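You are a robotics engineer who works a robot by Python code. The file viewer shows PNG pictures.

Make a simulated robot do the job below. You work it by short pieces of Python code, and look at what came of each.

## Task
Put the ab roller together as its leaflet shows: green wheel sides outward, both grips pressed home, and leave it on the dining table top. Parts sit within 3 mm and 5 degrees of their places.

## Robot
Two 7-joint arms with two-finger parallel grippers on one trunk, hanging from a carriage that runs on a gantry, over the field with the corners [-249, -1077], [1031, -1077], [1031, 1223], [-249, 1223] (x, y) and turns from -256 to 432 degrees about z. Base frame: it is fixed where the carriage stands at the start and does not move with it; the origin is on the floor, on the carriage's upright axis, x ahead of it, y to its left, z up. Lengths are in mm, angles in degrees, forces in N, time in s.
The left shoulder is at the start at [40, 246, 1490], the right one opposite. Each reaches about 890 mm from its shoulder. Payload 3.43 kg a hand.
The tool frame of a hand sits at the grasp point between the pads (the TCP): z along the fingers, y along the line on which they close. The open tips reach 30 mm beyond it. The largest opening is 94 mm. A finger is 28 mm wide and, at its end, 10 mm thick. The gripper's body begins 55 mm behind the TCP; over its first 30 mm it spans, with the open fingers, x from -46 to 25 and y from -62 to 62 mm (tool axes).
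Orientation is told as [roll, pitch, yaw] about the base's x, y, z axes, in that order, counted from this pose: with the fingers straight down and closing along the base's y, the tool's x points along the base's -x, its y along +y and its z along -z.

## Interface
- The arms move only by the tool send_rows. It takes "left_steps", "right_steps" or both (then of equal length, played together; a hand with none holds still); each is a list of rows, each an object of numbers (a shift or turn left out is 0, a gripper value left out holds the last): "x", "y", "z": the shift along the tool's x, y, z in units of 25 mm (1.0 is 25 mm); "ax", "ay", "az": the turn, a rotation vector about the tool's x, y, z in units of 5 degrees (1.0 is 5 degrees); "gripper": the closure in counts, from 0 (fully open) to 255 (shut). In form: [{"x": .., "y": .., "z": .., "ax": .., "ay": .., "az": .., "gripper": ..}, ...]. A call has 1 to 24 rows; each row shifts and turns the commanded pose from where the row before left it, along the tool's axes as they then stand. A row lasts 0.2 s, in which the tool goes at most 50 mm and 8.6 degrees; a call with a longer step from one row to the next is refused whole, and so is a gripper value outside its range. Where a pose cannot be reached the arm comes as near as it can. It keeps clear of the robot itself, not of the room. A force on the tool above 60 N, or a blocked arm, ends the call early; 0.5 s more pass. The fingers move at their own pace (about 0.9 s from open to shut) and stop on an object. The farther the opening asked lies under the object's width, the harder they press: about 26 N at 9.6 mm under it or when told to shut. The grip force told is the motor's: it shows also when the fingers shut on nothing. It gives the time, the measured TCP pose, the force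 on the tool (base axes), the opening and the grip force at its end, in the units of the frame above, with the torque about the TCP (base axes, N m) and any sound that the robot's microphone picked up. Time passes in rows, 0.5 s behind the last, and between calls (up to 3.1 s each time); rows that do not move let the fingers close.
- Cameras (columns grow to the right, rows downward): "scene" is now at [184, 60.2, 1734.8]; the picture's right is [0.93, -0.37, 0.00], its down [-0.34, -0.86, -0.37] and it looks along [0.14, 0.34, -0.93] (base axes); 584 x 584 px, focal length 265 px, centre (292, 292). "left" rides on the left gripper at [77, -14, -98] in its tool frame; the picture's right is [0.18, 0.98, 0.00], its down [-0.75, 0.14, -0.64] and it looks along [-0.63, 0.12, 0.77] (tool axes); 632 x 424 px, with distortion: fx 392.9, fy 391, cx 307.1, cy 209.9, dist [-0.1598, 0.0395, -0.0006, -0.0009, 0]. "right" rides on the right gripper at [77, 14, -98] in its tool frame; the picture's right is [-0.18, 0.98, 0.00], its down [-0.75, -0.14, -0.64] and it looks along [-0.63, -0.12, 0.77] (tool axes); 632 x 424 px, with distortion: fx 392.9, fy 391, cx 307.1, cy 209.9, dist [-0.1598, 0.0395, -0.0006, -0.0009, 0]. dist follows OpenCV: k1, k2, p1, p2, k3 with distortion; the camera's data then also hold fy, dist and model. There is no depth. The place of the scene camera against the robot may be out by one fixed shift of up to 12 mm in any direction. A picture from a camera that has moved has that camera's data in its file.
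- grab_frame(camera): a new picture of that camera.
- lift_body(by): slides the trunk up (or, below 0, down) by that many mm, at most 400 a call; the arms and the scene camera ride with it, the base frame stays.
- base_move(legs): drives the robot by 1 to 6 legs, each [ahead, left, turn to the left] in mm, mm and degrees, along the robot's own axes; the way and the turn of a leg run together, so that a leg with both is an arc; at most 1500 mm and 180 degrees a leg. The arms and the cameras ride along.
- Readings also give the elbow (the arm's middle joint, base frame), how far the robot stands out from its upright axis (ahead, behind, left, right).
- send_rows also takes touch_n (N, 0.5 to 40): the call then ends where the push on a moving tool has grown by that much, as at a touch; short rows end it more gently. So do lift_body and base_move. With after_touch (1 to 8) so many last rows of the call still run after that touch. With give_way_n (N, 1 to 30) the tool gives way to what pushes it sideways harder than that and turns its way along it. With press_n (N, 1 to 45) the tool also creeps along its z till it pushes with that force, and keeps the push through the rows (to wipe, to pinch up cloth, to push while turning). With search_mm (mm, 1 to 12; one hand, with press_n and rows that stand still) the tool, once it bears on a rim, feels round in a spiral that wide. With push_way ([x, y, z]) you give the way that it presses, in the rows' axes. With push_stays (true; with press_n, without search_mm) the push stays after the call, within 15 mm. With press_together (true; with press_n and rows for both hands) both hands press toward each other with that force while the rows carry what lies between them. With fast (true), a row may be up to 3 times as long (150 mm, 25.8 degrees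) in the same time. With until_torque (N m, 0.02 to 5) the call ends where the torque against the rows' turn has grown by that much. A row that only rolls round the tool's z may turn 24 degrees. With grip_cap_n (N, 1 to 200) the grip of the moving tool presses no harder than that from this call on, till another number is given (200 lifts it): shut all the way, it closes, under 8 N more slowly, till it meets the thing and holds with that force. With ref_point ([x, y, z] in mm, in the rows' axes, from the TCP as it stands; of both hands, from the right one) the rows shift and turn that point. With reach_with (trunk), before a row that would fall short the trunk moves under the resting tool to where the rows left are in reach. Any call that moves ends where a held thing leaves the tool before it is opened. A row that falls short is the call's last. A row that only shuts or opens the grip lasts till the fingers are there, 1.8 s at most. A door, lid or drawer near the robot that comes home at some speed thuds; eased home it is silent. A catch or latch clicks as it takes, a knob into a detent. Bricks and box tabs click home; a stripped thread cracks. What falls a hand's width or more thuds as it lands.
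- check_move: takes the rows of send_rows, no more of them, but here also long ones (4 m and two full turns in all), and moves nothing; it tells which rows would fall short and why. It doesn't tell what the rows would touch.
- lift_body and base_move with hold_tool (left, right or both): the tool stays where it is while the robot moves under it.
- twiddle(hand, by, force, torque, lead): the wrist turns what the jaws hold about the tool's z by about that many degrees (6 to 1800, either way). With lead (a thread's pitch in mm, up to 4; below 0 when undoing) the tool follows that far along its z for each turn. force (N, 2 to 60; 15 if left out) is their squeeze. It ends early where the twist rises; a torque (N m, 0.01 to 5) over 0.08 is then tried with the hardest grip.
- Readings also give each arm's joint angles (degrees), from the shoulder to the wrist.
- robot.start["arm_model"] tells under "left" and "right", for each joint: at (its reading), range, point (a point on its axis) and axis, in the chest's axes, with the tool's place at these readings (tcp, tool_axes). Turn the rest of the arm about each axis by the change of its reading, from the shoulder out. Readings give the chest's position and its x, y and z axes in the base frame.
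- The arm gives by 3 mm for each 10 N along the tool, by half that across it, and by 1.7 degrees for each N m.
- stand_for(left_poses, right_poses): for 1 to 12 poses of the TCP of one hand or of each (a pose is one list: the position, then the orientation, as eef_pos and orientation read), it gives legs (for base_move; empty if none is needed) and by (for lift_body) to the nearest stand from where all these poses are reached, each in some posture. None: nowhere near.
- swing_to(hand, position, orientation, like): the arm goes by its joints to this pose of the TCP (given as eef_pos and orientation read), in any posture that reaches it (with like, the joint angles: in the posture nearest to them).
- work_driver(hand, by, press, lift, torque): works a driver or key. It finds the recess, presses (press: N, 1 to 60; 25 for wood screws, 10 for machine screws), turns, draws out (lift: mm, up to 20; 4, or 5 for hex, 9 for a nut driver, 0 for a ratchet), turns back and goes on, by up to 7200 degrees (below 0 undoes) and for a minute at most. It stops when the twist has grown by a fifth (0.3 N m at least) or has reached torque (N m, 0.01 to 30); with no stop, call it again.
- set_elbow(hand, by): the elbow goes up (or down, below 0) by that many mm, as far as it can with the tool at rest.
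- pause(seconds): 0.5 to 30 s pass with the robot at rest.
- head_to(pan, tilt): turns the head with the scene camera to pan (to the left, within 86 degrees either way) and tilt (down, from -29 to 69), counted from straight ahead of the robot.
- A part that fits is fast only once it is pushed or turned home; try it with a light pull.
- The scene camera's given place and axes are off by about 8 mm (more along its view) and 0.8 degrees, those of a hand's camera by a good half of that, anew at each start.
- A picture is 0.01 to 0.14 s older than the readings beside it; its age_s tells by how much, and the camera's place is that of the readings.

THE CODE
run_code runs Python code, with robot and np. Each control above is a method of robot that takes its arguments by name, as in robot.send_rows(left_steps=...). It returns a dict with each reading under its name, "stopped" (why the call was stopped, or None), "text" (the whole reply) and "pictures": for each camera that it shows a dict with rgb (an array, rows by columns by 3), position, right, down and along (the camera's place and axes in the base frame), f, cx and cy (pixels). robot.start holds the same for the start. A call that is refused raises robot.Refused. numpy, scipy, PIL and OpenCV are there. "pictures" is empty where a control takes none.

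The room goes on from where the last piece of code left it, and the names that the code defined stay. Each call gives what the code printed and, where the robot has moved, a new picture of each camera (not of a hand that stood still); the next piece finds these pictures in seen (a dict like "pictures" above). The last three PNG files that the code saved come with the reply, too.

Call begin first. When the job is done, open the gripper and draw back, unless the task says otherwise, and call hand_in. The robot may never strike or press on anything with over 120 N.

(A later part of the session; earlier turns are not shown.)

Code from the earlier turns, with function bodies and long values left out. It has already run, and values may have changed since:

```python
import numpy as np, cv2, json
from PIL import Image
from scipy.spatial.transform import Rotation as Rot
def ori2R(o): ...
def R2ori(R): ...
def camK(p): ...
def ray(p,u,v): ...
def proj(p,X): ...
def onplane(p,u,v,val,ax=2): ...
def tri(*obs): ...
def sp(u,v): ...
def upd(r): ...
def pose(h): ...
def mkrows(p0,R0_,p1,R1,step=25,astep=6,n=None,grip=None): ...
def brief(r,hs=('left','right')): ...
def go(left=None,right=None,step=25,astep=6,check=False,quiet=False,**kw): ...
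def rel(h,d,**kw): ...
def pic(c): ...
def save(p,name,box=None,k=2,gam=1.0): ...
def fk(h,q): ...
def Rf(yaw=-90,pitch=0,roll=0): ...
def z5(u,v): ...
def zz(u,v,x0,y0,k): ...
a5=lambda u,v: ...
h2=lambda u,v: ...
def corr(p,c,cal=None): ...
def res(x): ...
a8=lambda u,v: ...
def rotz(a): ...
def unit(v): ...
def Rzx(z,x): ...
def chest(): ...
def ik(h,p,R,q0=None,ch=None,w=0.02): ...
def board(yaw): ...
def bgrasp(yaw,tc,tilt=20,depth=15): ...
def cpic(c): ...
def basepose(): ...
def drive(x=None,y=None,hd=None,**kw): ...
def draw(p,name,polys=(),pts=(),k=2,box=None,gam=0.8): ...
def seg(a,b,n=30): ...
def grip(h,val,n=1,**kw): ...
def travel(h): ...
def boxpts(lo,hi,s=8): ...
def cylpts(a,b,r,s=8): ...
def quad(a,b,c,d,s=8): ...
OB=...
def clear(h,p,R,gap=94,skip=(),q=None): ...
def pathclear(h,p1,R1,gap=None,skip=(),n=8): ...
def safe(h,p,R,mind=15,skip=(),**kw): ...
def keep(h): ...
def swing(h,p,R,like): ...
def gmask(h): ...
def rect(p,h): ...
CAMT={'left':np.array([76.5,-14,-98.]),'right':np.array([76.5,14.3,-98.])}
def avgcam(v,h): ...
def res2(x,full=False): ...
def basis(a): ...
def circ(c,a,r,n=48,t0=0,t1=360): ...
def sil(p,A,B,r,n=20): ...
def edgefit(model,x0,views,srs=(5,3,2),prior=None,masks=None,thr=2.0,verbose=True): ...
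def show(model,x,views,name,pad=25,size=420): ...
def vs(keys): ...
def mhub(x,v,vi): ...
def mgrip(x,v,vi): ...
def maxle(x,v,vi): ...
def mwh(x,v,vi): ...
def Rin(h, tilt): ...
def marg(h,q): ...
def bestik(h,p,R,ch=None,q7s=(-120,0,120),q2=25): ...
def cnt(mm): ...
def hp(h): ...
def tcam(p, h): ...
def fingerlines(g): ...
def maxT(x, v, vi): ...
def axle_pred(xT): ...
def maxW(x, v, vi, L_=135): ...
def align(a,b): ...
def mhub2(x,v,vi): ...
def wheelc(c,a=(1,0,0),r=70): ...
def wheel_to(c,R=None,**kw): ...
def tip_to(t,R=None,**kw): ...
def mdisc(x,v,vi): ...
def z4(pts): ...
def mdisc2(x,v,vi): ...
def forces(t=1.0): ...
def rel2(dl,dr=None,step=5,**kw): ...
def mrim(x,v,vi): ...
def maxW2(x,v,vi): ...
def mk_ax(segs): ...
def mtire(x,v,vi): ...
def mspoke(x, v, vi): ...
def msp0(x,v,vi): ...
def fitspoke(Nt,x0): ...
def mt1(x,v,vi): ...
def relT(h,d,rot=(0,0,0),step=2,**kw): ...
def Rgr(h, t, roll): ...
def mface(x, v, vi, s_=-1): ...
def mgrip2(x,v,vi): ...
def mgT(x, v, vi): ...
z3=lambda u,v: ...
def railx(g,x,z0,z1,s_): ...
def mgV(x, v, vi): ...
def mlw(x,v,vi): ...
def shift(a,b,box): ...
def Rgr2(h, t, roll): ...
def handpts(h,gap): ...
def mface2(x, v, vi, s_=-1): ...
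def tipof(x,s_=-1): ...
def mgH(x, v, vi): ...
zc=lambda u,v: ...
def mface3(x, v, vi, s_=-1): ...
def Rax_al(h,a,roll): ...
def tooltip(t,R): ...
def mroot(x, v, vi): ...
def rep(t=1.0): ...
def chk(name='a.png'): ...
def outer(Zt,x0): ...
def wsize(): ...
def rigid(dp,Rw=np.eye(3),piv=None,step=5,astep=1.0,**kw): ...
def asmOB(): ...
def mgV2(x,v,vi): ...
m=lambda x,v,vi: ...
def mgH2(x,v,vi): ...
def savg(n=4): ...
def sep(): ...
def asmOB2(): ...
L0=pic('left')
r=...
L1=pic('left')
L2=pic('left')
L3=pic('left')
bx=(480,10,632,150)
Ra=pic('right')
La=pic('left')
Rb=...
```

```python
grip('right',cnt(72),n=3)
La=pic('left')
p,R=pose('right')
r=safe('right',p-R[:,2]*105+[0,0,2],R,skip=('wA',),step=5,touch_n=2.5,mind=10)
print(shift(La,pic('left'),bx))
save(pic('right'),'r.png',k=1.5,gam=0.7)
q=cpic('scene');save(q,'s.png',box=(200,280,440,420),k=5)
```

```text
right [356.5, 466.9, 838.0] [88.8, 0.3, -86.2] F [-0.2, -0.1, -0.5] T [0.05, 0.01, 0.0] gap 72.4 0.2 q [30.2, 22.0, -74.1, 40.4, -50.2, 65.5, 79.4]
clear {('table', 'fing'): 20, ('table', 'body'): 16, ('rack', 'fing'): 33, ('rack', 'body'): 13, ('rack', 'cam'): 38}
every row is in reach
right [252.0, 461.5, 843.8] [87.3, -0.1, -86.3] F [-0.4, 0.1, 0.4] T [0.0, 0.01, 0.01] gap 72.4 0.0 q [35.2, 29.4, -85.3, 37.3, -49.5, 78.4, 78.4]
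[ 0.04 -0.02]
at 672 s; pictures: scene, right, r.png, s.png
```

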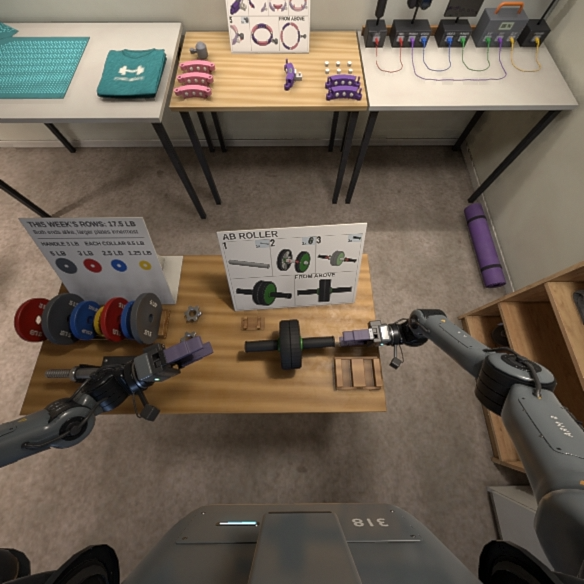

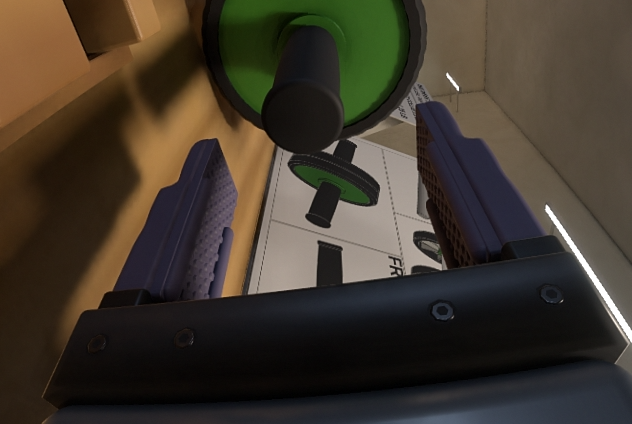

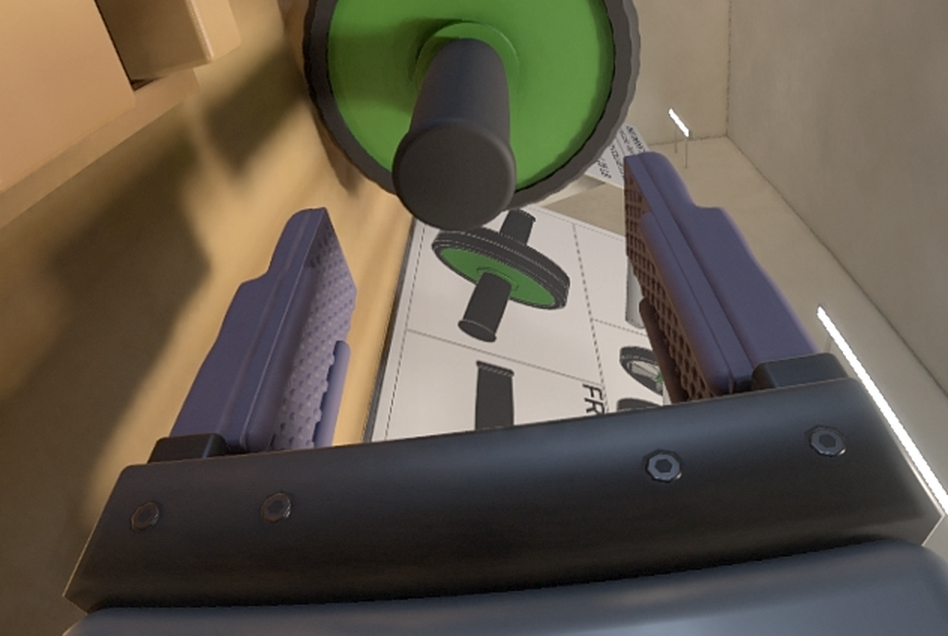

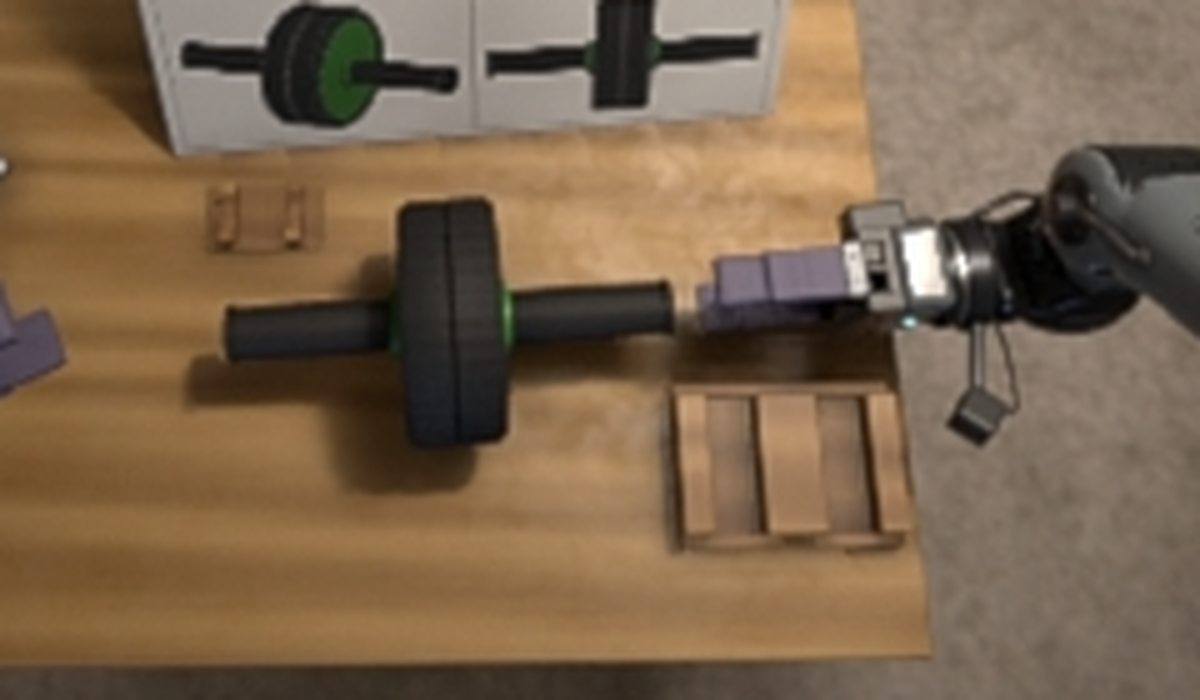

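```python
OB['wA']=np.vstack([cylpts([408,471,835],[470,474,835],73),cylpts([303,466,835],[575,480,835],22)])
p,R=pose('right')
r=safe('right',p+[-8,0,70],R,step=8,mind=10)
r=safe('right',[240,560,1060],Rgr('right',25,80),step=12,astep=3,mind=15)
# left camera viewing pose
for tgt,pit in (([445,560,1000],-20),([445,600,980],-30)):
    R=Rf(-90,pit);cam=np.array(tgt)+R@CAMT['left'];al=R@unit([-.63,.12,.77]);d=unit(np.array([439,472,835])-cam)
    print(tgt,pit,ik('left',tgt,R)[:2],np.degrees(np.arccos(al@d)).round(),(R.T@d).round(2),cam.round())
for tgt,pit in (([445,520,1000],0),([445,540,990],-5)):
    R=Rf(-90,pit);cam=np.array(tgt)+R@CAMT['left'];al=R@unit([-.63,.12,.77]);d=unit(np.array([439,472,835])-cam)
    print(tgt,pit,ik('left',tgt,R)[:2],np.degrees(np.arccos(al@d)).round(),(R.T@d).round(2),cam.round())
```

```text
clear {('table', 'fing'): 35, ('table', 'body'): 31, ('rack', 'fing'): 37, ('rack', 'body'): 29, ('rack', 'cam'): 53, ('wA', 'fing'): 24}
every row is in reach
right [244.2, 459.4, 914.2] [87.3, -0.1, -86.3] F [0.4, 0.9, 0.2] T [0.03, 0.0, 0.0] gap 72.4 0.0 q [27.9, 41.7, -63.0, 60.8, -60.8, 61.7, 79.3]
clear {('wA', 'fing'): 41}
every row is in reach
right [238.6, 561.2, 1058.1] [85.5, 9.3, -115.2] F [0.4, -0.1, -0.1] T [0.02, -0.01, 0.03] gap 72.4 0.1 q [-45.8, 49.3, 3.6, 123.8, -30.5, 31.8, 118.9]
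[445, 560, 1000] -20 (array([  17.,   25.,  -77.,  128.,   11., -103.,   68.]), 0.0) 20.0 [-0.34  0.03  0.94] [ 431.  665. 1066.]
[445, 600, 980] -30 (array([  35.,   26., -102.,  129.,   -3., -102.,  104.]), 0.0) 18.0 [-0.37  0.03  0.93] [ 431.  715. 1027.]
[445, 520, 1000] 0 (array([ 64.,  21., -90., 109., -82., -23., 170.]), 43.4) 15.0 [-0.43  0.03  0.9 ] [ 431.  596. 1098.]
[445, 540, 990] -5 (array([   4.,   14.,  -57.,  121.,   19., -110.,   40.]), 0.0) 13.0 [-0.45  0.03  0.89] [ 431.  625. 1081.]
at 677 s; pictures: scene, right
```

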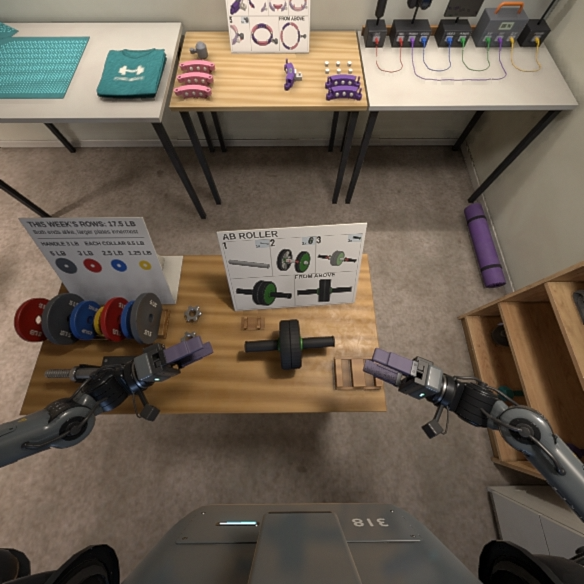

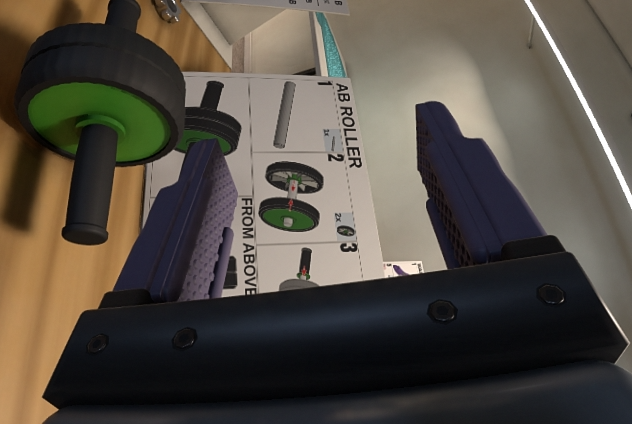

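```python
S0=savg(2)
r=upd(robot.base_move(legs=[[-115,0,0]]));brief(r)
grip('left',0,n=1)
r=safe('left',[560,620,1020],Rf(-90,-30)@Rot.from_euler('x',0,degrees=True).as_matrix() if False else Rgr('left',55,90),step=12,astep=4)
R=Rf(-90,-35);tgt=np.array([452,585,965.])
print(ik('left',tgt,R)[:2])
r=safe('left',tgt,R,step=10,astep=3,mind=20)
v1=hp('left');save(v1,'l.png',k=2,gam=0.65)
```

```text
left [650.3, 637.5, 1060.5] [-90.0, -0.2, -65.3] F [-0.2, 0.1, -0.4] T [0.0, 0.01, -0.03] gap 62.1 0.0 q [19.0, 80.2, -86.8, 116.4, 29.9, 39.9, 134.1]
right [237.5, 673.0, 1061.1] [85.5, 9.3, -115.2] F [0.7, 0.6, -0.2] T [-0.01, 0.01, 0.02] gap 72.4 0.1 q [-45.7, 49.3, 3.5, 123.7, -30.5, 31.9, 118.8]
left [650.3, 637.7, 1060.5] [-90.0, -0.2, -65.3] F [-0.1, 0.2, -0.4] T [0.0, 0.01, 0.05] gap 93.8 0.0 q [19.0, 80.2, -86.8, 116.4, 29.9, 39.9, 134.1]
every row is in reach
left [559.4, 618.9, 1019.2] [-90.1, -0.1, -35.0] F [-0.4, 0.2, -0.3] T [-0.04, -0.01, -0.01] gap 93.8 0.1 q [5.8, 55.9, -86.3, 116.9, 53.5, 10.4, 118.1]
(array([ 37.,  29., -94., 118.,  16., -89.,  78.]), 0.0)
every row is in reach
left [452.6, 585.6, 964.3] [0.1, -35.0, -90.1] F [0.2, -0.6, -0.4] T [0.02, 0.02, -0.01] gap 93.8 0.1 q [42.1, 24.3, -106.7, 115.1, 52.5, -90.1, 52.8]
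at 689 s; pictures: scene, right, left, l.png
```

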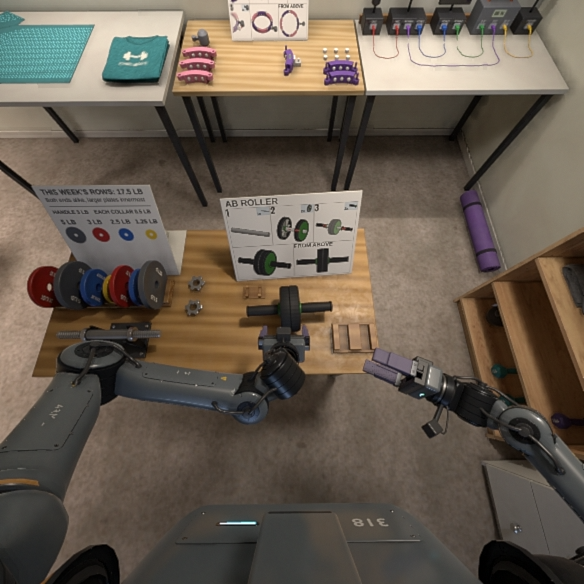

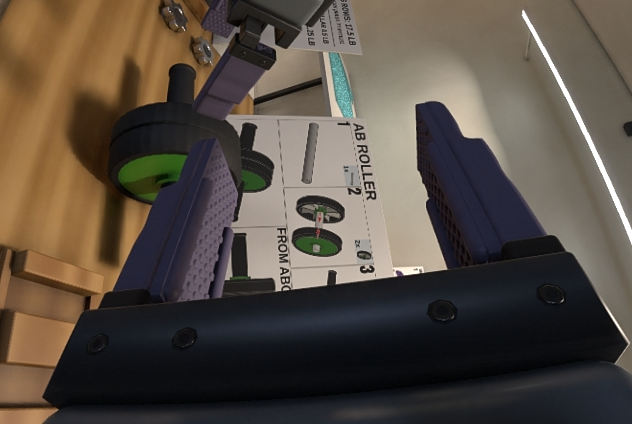

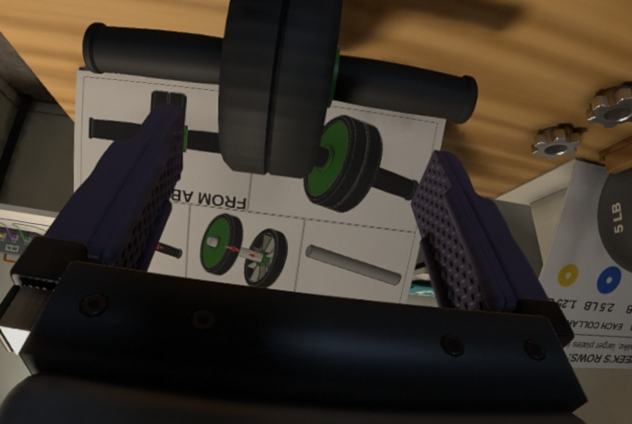

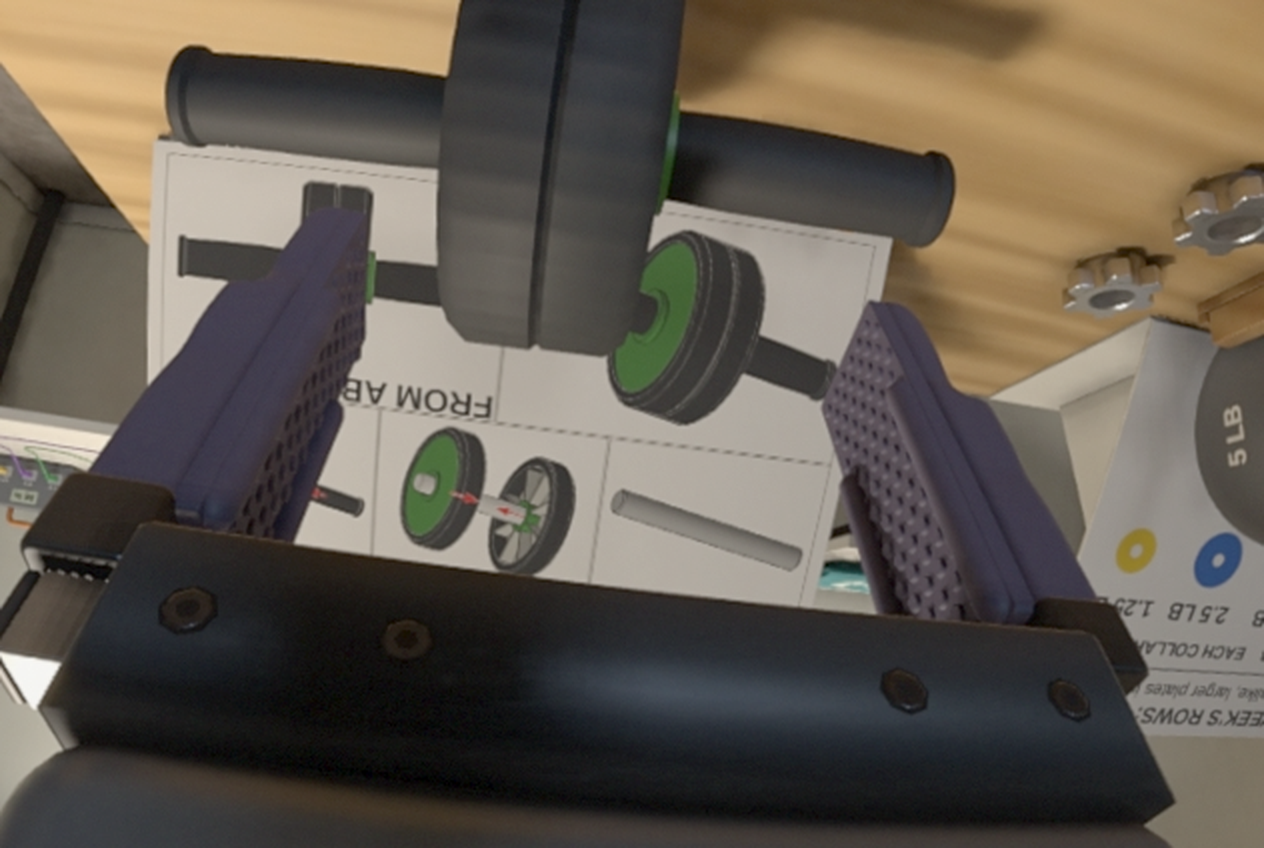

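```python
R=Rf(-90,-35)
r=safe('left',[478,585,965],R,step=6,mind=20);v2=hp('left')
r=safe('left',[405,585,965],R,step=6,mind=20);v3=hp('left')
def mroll(x,v,vi):
    c=x[:3];a=unit([1,np.radians(x[3]),np.radians(x[4])]);o=[]
    aa,e1,e2=basis(a)
    for s_,L in((1,x[5]),(-1,x[6])):
        o+=sil(v,c+a*s_*70,c+a*s_*100,16.9,14)
    return o
for v,n in((v2,'a.png'),(v3,'b.png')):
    save(v,n,box=(40,0,540,200),k=3,gam=0.6)
```

```text
every row is in reach
left [477.9, 582.3, 965.2] [0.0, -35.0, -90.0] F [-0.9, 0.3, -0.1] T [-0.01, -0.01, 0.02] gap 93.8 0.1 q [40.6, 28.8, -105.2, 117.7, 52.6, -87.7, 51.0]
every row is in reach
left [403.4, 586.7, 965.4] [0.1, -35.0, -90.1] F [0.1, 0.8, -0.4] T [0.0, -0.01, 0.01] gap 93.8 0.0 q [42.0, 16.4, -106.1, 109.4, 50.6, -93.0, 55.0]
at 694 s; pictures: scene, left, a.png, b.png
```

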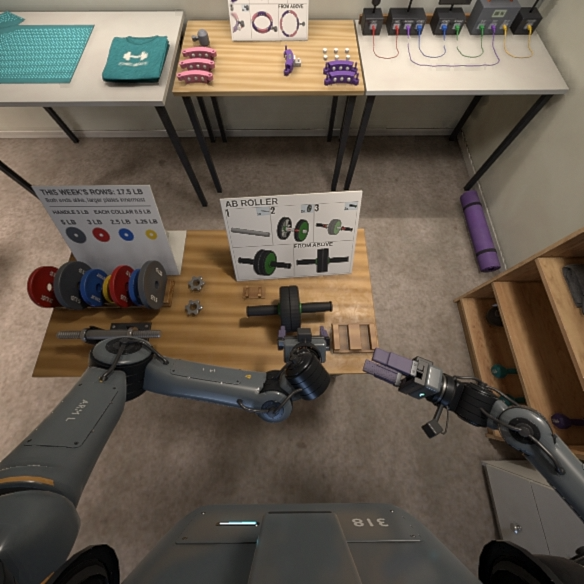

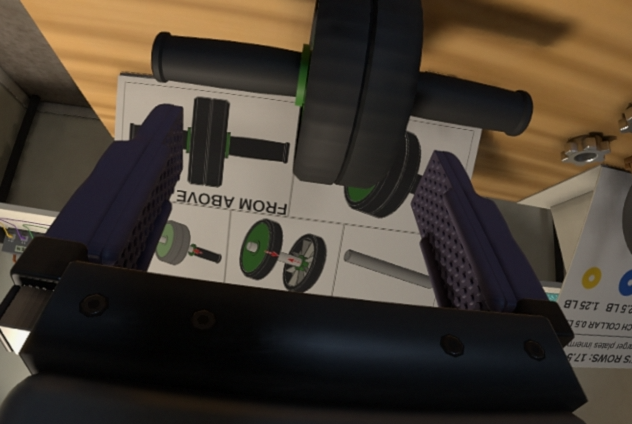

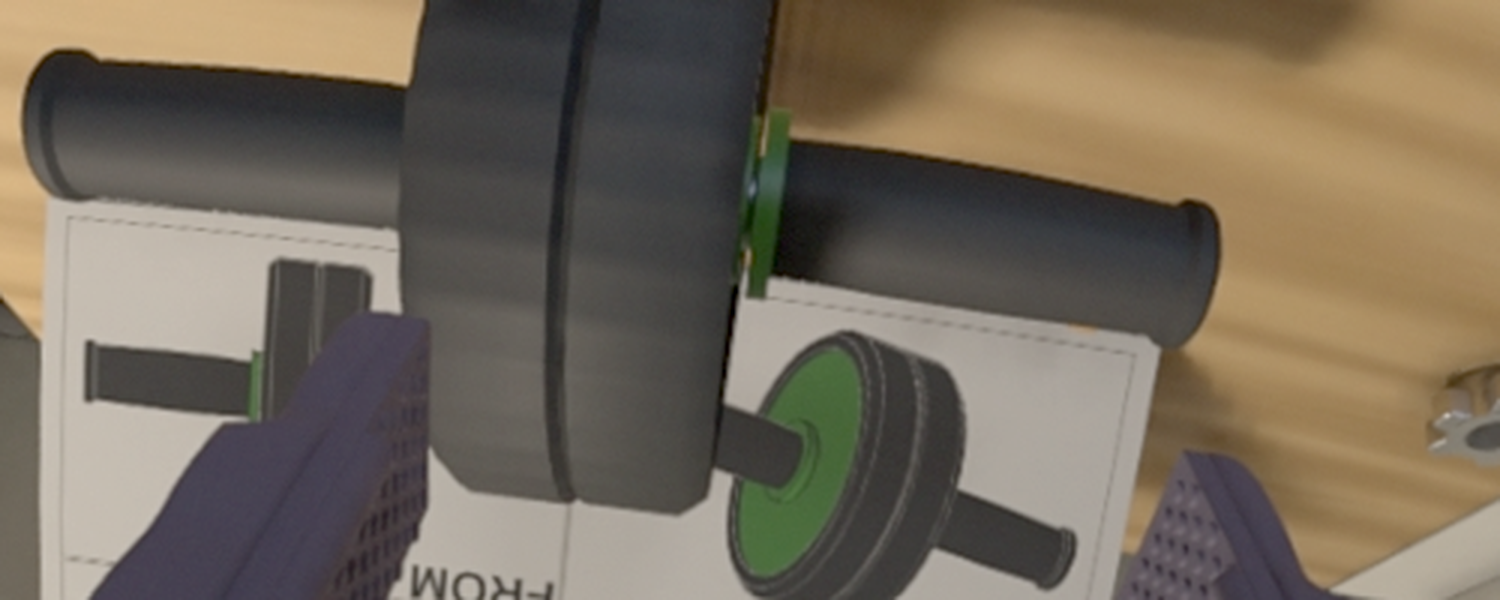

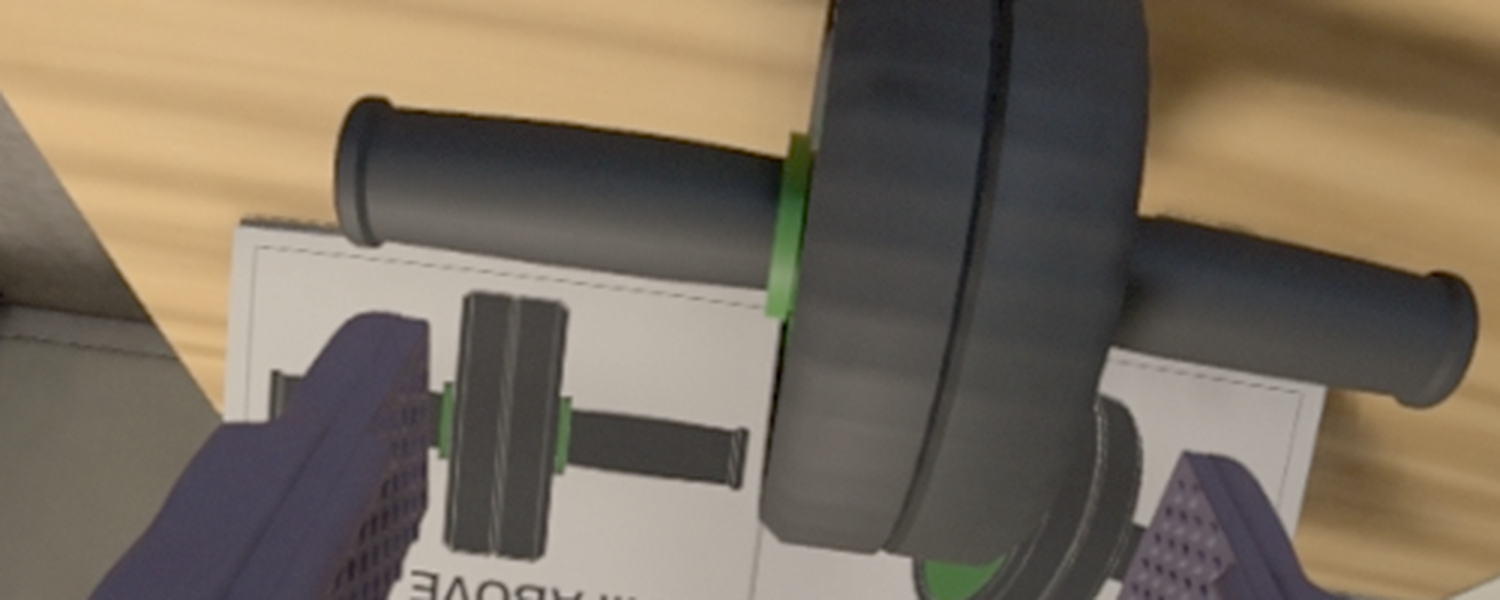

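```python
r=safe('left',[398,585,965],R,step=4,mind=20);v4=hp('left')
def crop(v,box,k,gam=0.6):
    save(v,'_c.png',box=box,k=k,gam=gam);im=np.array(Image.open('_c.png').convert('RGB'));return im
a=crop(v2,(265,20,325,120),9);b=crop(v3,(280,25,340,125),9);c_=crop(v4,(287,25,347,125),9)
import os;os.remove('_c.png')
Image.fromarray(np.hstack([a,b,c_])).save('a.png')
save(v4,'b.png',box=(120,85,320,200),k=7,gam=0.7)
print(v2['position'],v3['position'],v4['position'])
```

```text
every row is in reach
left [399.3, 585.7, 964.0] [0.0, -35.0, -90.0] F [0.5, -0.2, 0.6] T [0.04, -0.02, 0.01] gap 93.8 0.1 q [41.4, 15.6, -105.3, 108.4, 50.3, -92.8, 54.6]
[ 462.12  703.05 1003.24] [ 388.88  706.95 1003.37] [ 384.37  705.69 1002.49]
at 695 s; pictures: scene, left, a.png, b.png
```

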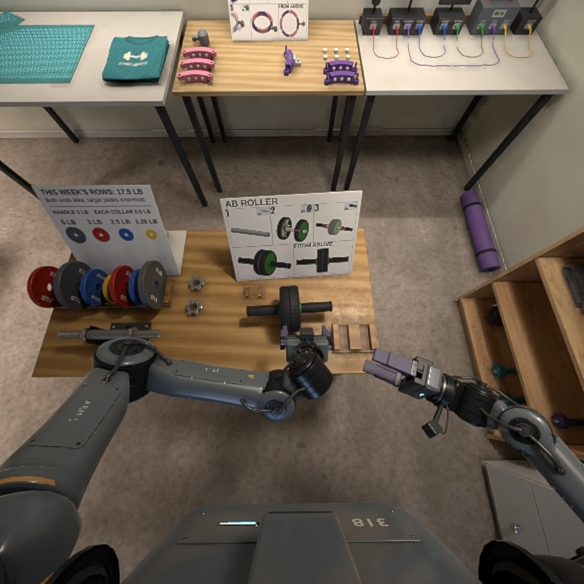

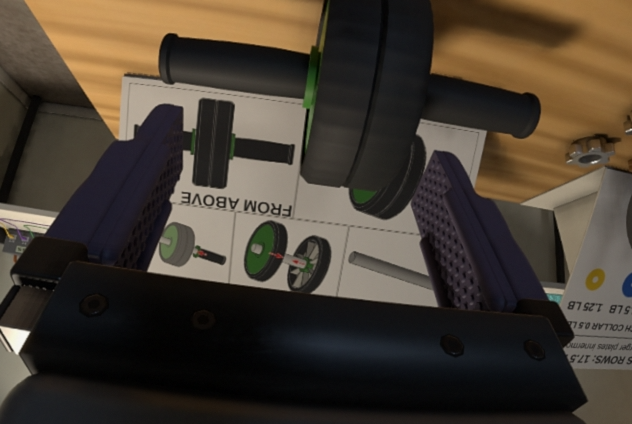

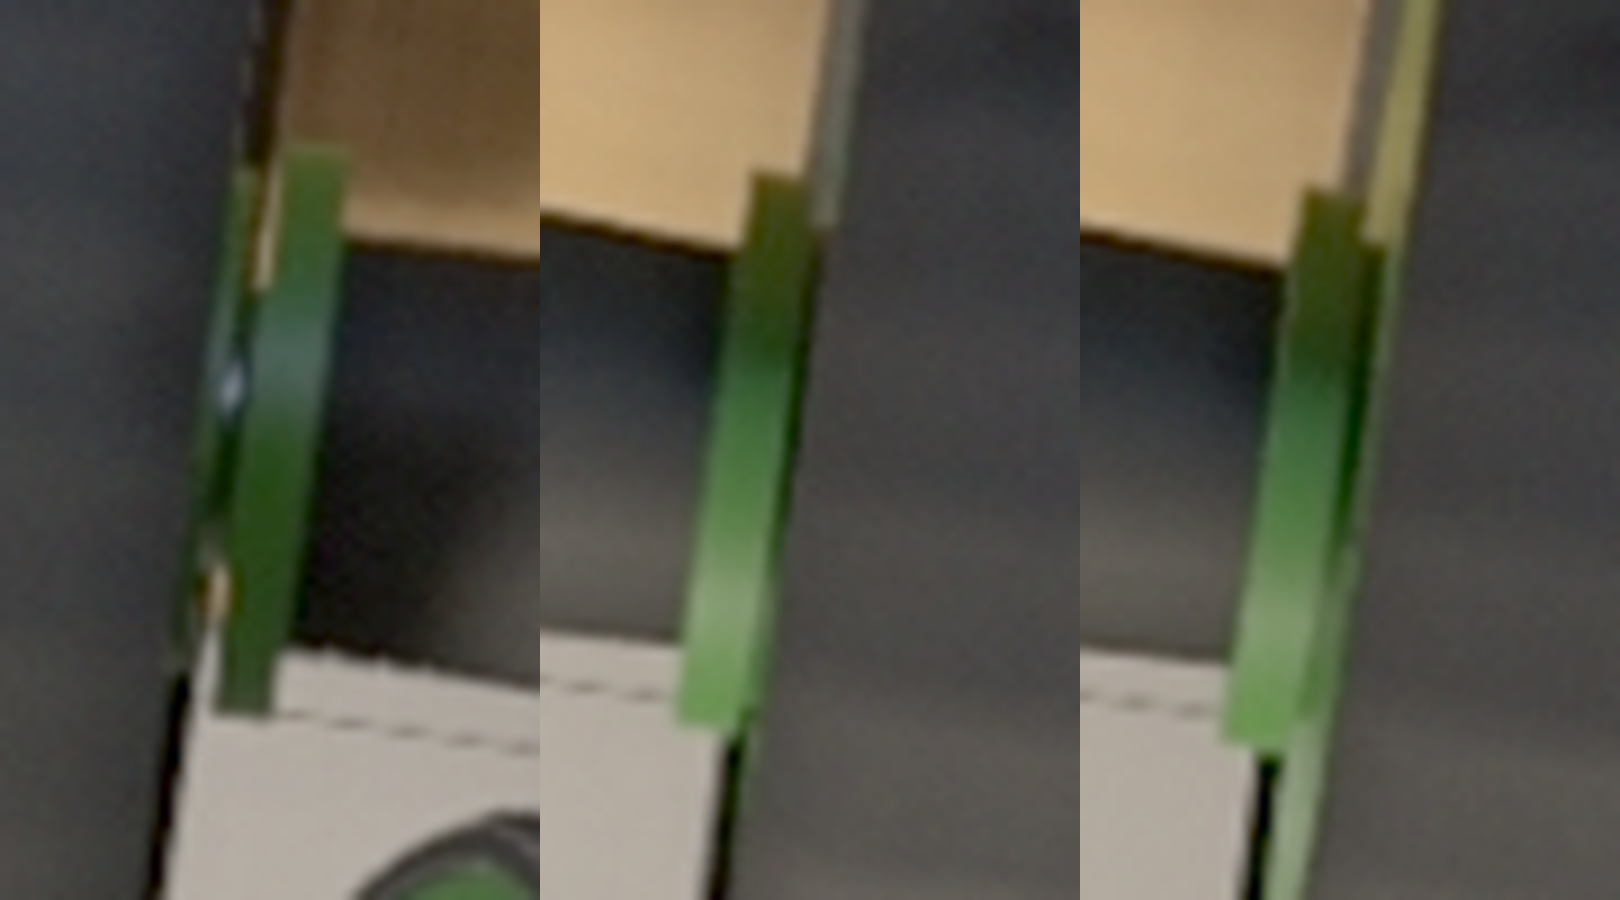

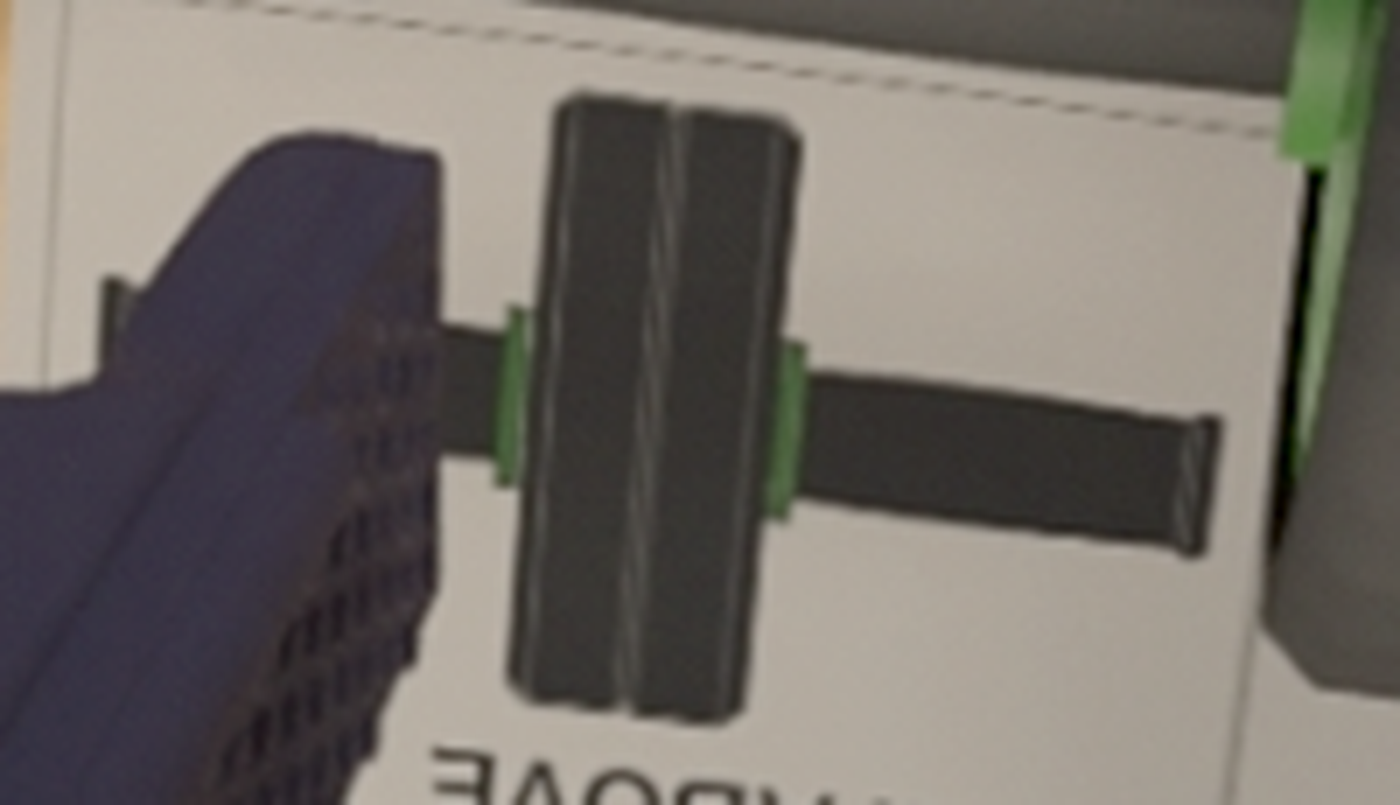

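```python
r=safe('left',[450,620,1000],Rf(-90,-35),step=12,mind=20)
r=safe('left',[580,660,1040],Rgr('left',55,90),step=12,astep=3,mind=20)
r=safe('left',[660,700,1080],Rgr('left',30,90),step=12,astep=3,mind=20)
grip('right',0,n=1)
r=safe('right',[215,700,1090],pose('right')[1],step=12,mind=20)
Ra=pic('right');Sa=savg(2)
upd(robot.pause(seconds=30))
Rb=pic('right');Sb=savg(2)
print('scene shift of roller',shift(Sa,Sb,(242,282,336,336)))
save(Sb,'s.png',box=(140,170,400,390),k=5)
# where the leaflet, rack and cradle were at first
LF=np.array([[211,314,764],[628,346,764],[638,193,1026],[226,165,1026],[211,314,764]],float)
bxl=lambda x0,x1,y0,y1,z:np.array([[x0,y0,z],[x1,y0,z],[x1,y1,z],[x0,y1,z],[x0,y0,z]],float)
draw(Sb,'d.png',[LF,bxl(162,301,508,606,785),bxl(528,606,368,410,770)],k=4,box=(140,170,400,390),gam=0.8)
```

```text
every row is in reach
left [449.1, 620.1, 1002.0] [-0.1, -35.0, -90.0] F [0.9, 0.5, -0.2] T [-0.03, 0.02, 0.01] gap 93.8 0.0 q [54.1, 21.8, -118.6, 123.7, 50.1, -99.0, 67.0]
every row is in reach
left [580.7, 661.1, 1038.1] [-89.9, 0.1, -35.1] F [-0.1, 0.3, 0.4] T [0.02, -0.03, 0.0] gap 93.8 0.1 q [23.1, 59.4, -115.6, 122.1, 70.2, 10.4, 118.4]
every row is in reach
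left [660.0, 700.3, 1080.2] [-90.0, 0.0, -59.8] F [-0.1, 0.4, -0.8] T [0.02, 0.01, 0.0] gap 93.8 0.1 q [35.1, 86.4, -117.4, 125.0, 42.5, 38.5, 128.8]
right [237.5, 673.3, 1061.1] [85.5, 9.3, -115.2] F [0.7, -0.1, 0.0] T [0.01, -0.02, 0.02] gap 93.6 0.1 q [-45.7, 49.3, 3.5, 123.7, -30.5, 31.9, 118.9]
every row is in reach
right [215.8, 701.4, 1089.8] [85.5, 9.3, -115.2] F [-0.6, 0.2, 0.0] T [0.0, -0.01, -0.02] gap 93.6 0.0 q [-58.3, 50.0, 15.4, 129.0, -30.4, 35.6, 120.2]
scene shift of roller [-0.   -0.02]
at 738 s; pictures: scene, right, left, s.png, d.png
```

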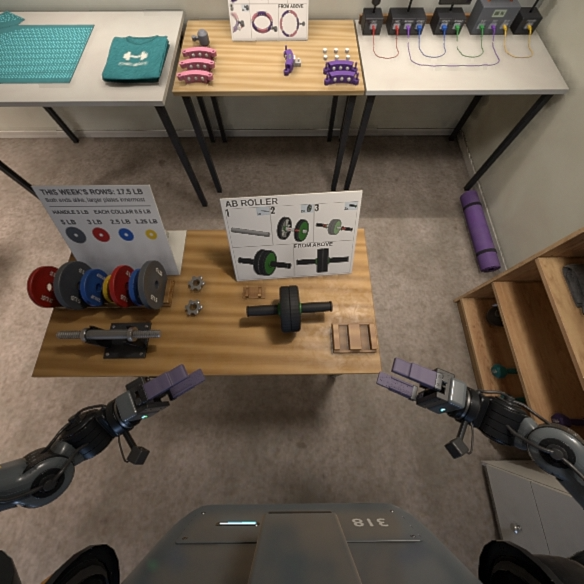

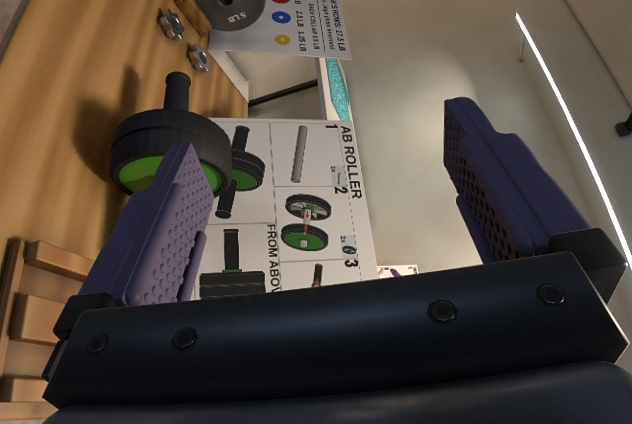

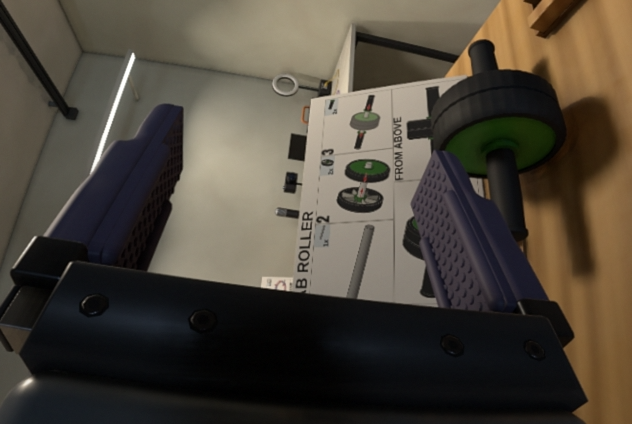

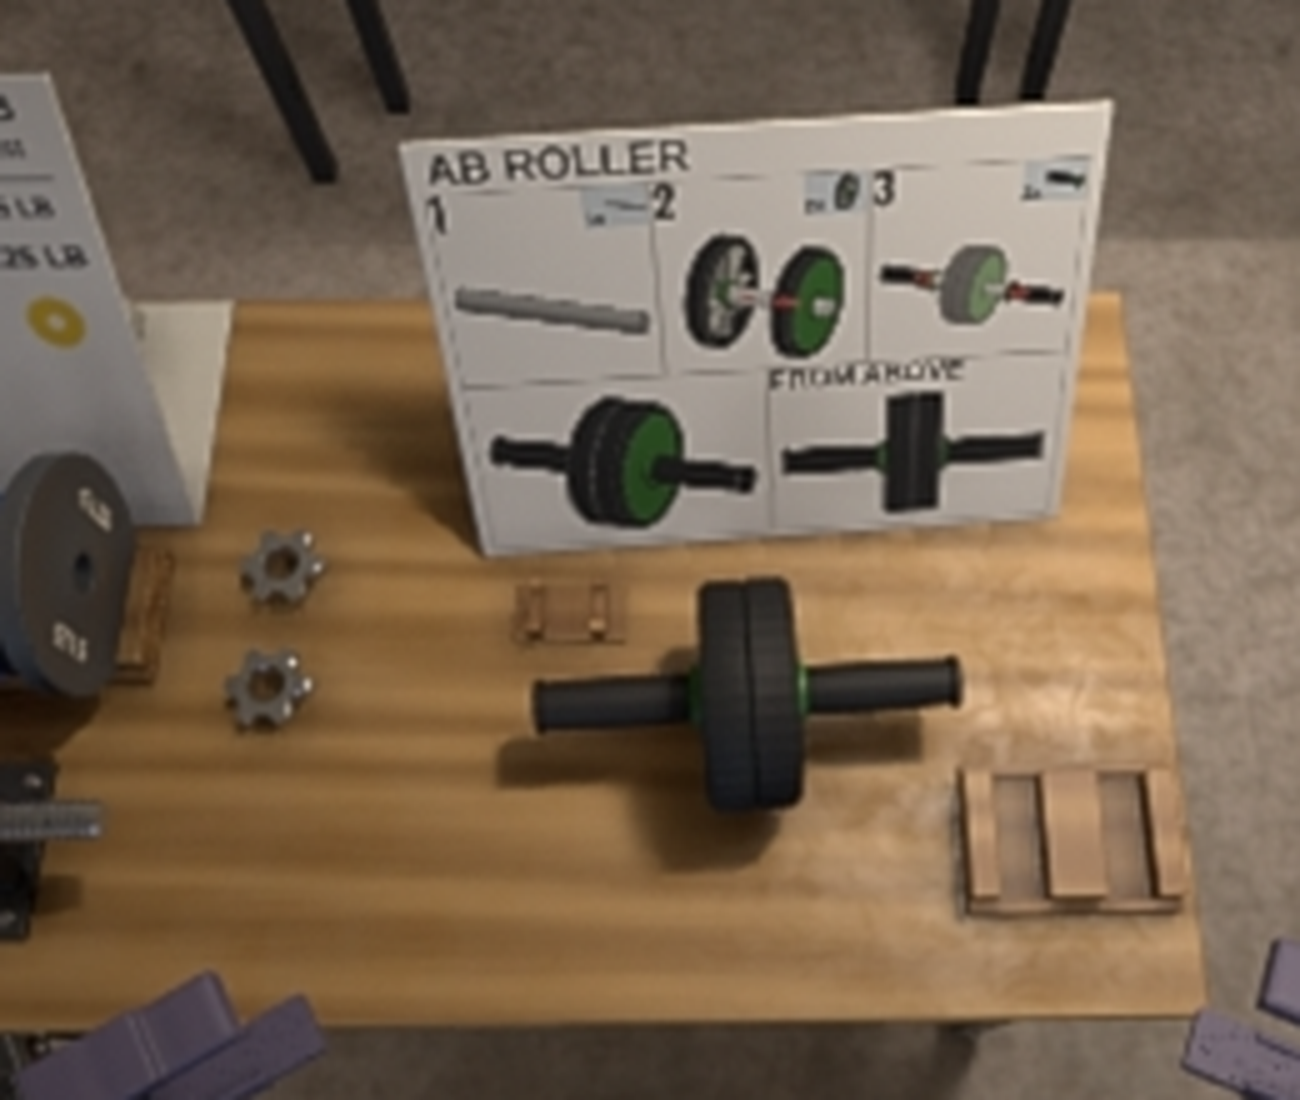

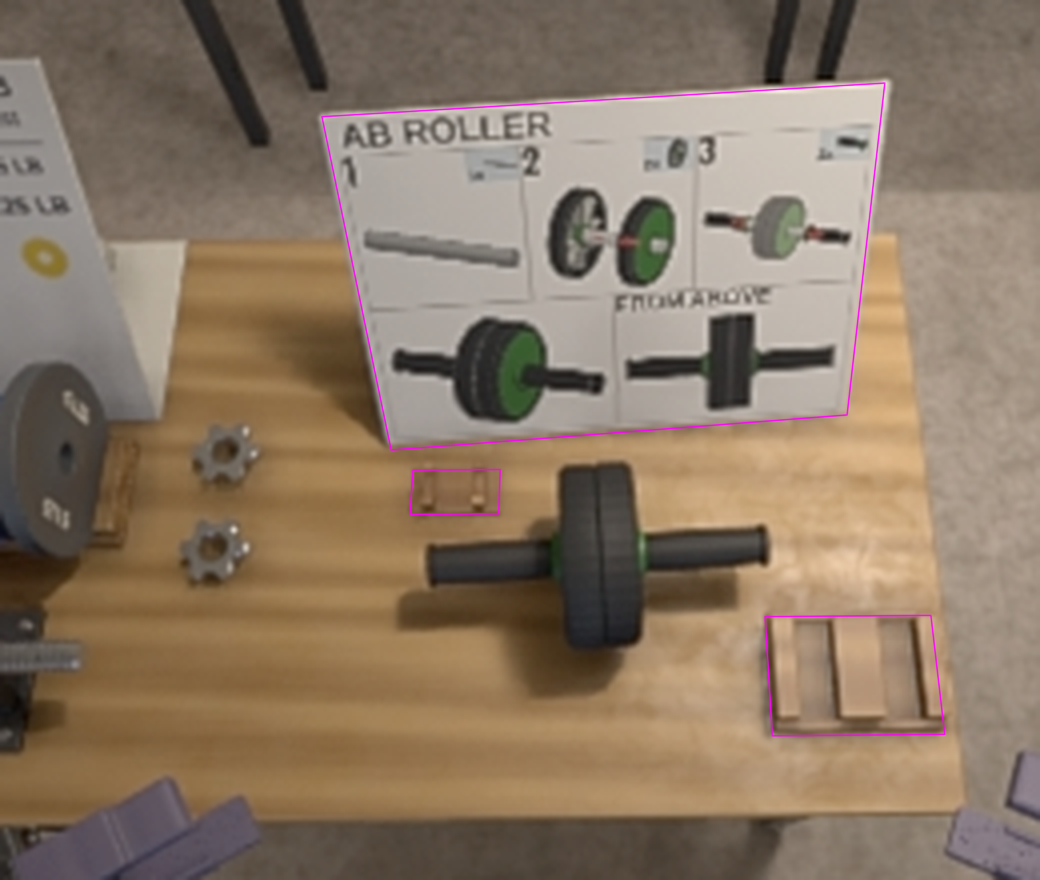

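Request:
hand_in()

```text
Handed in.
```

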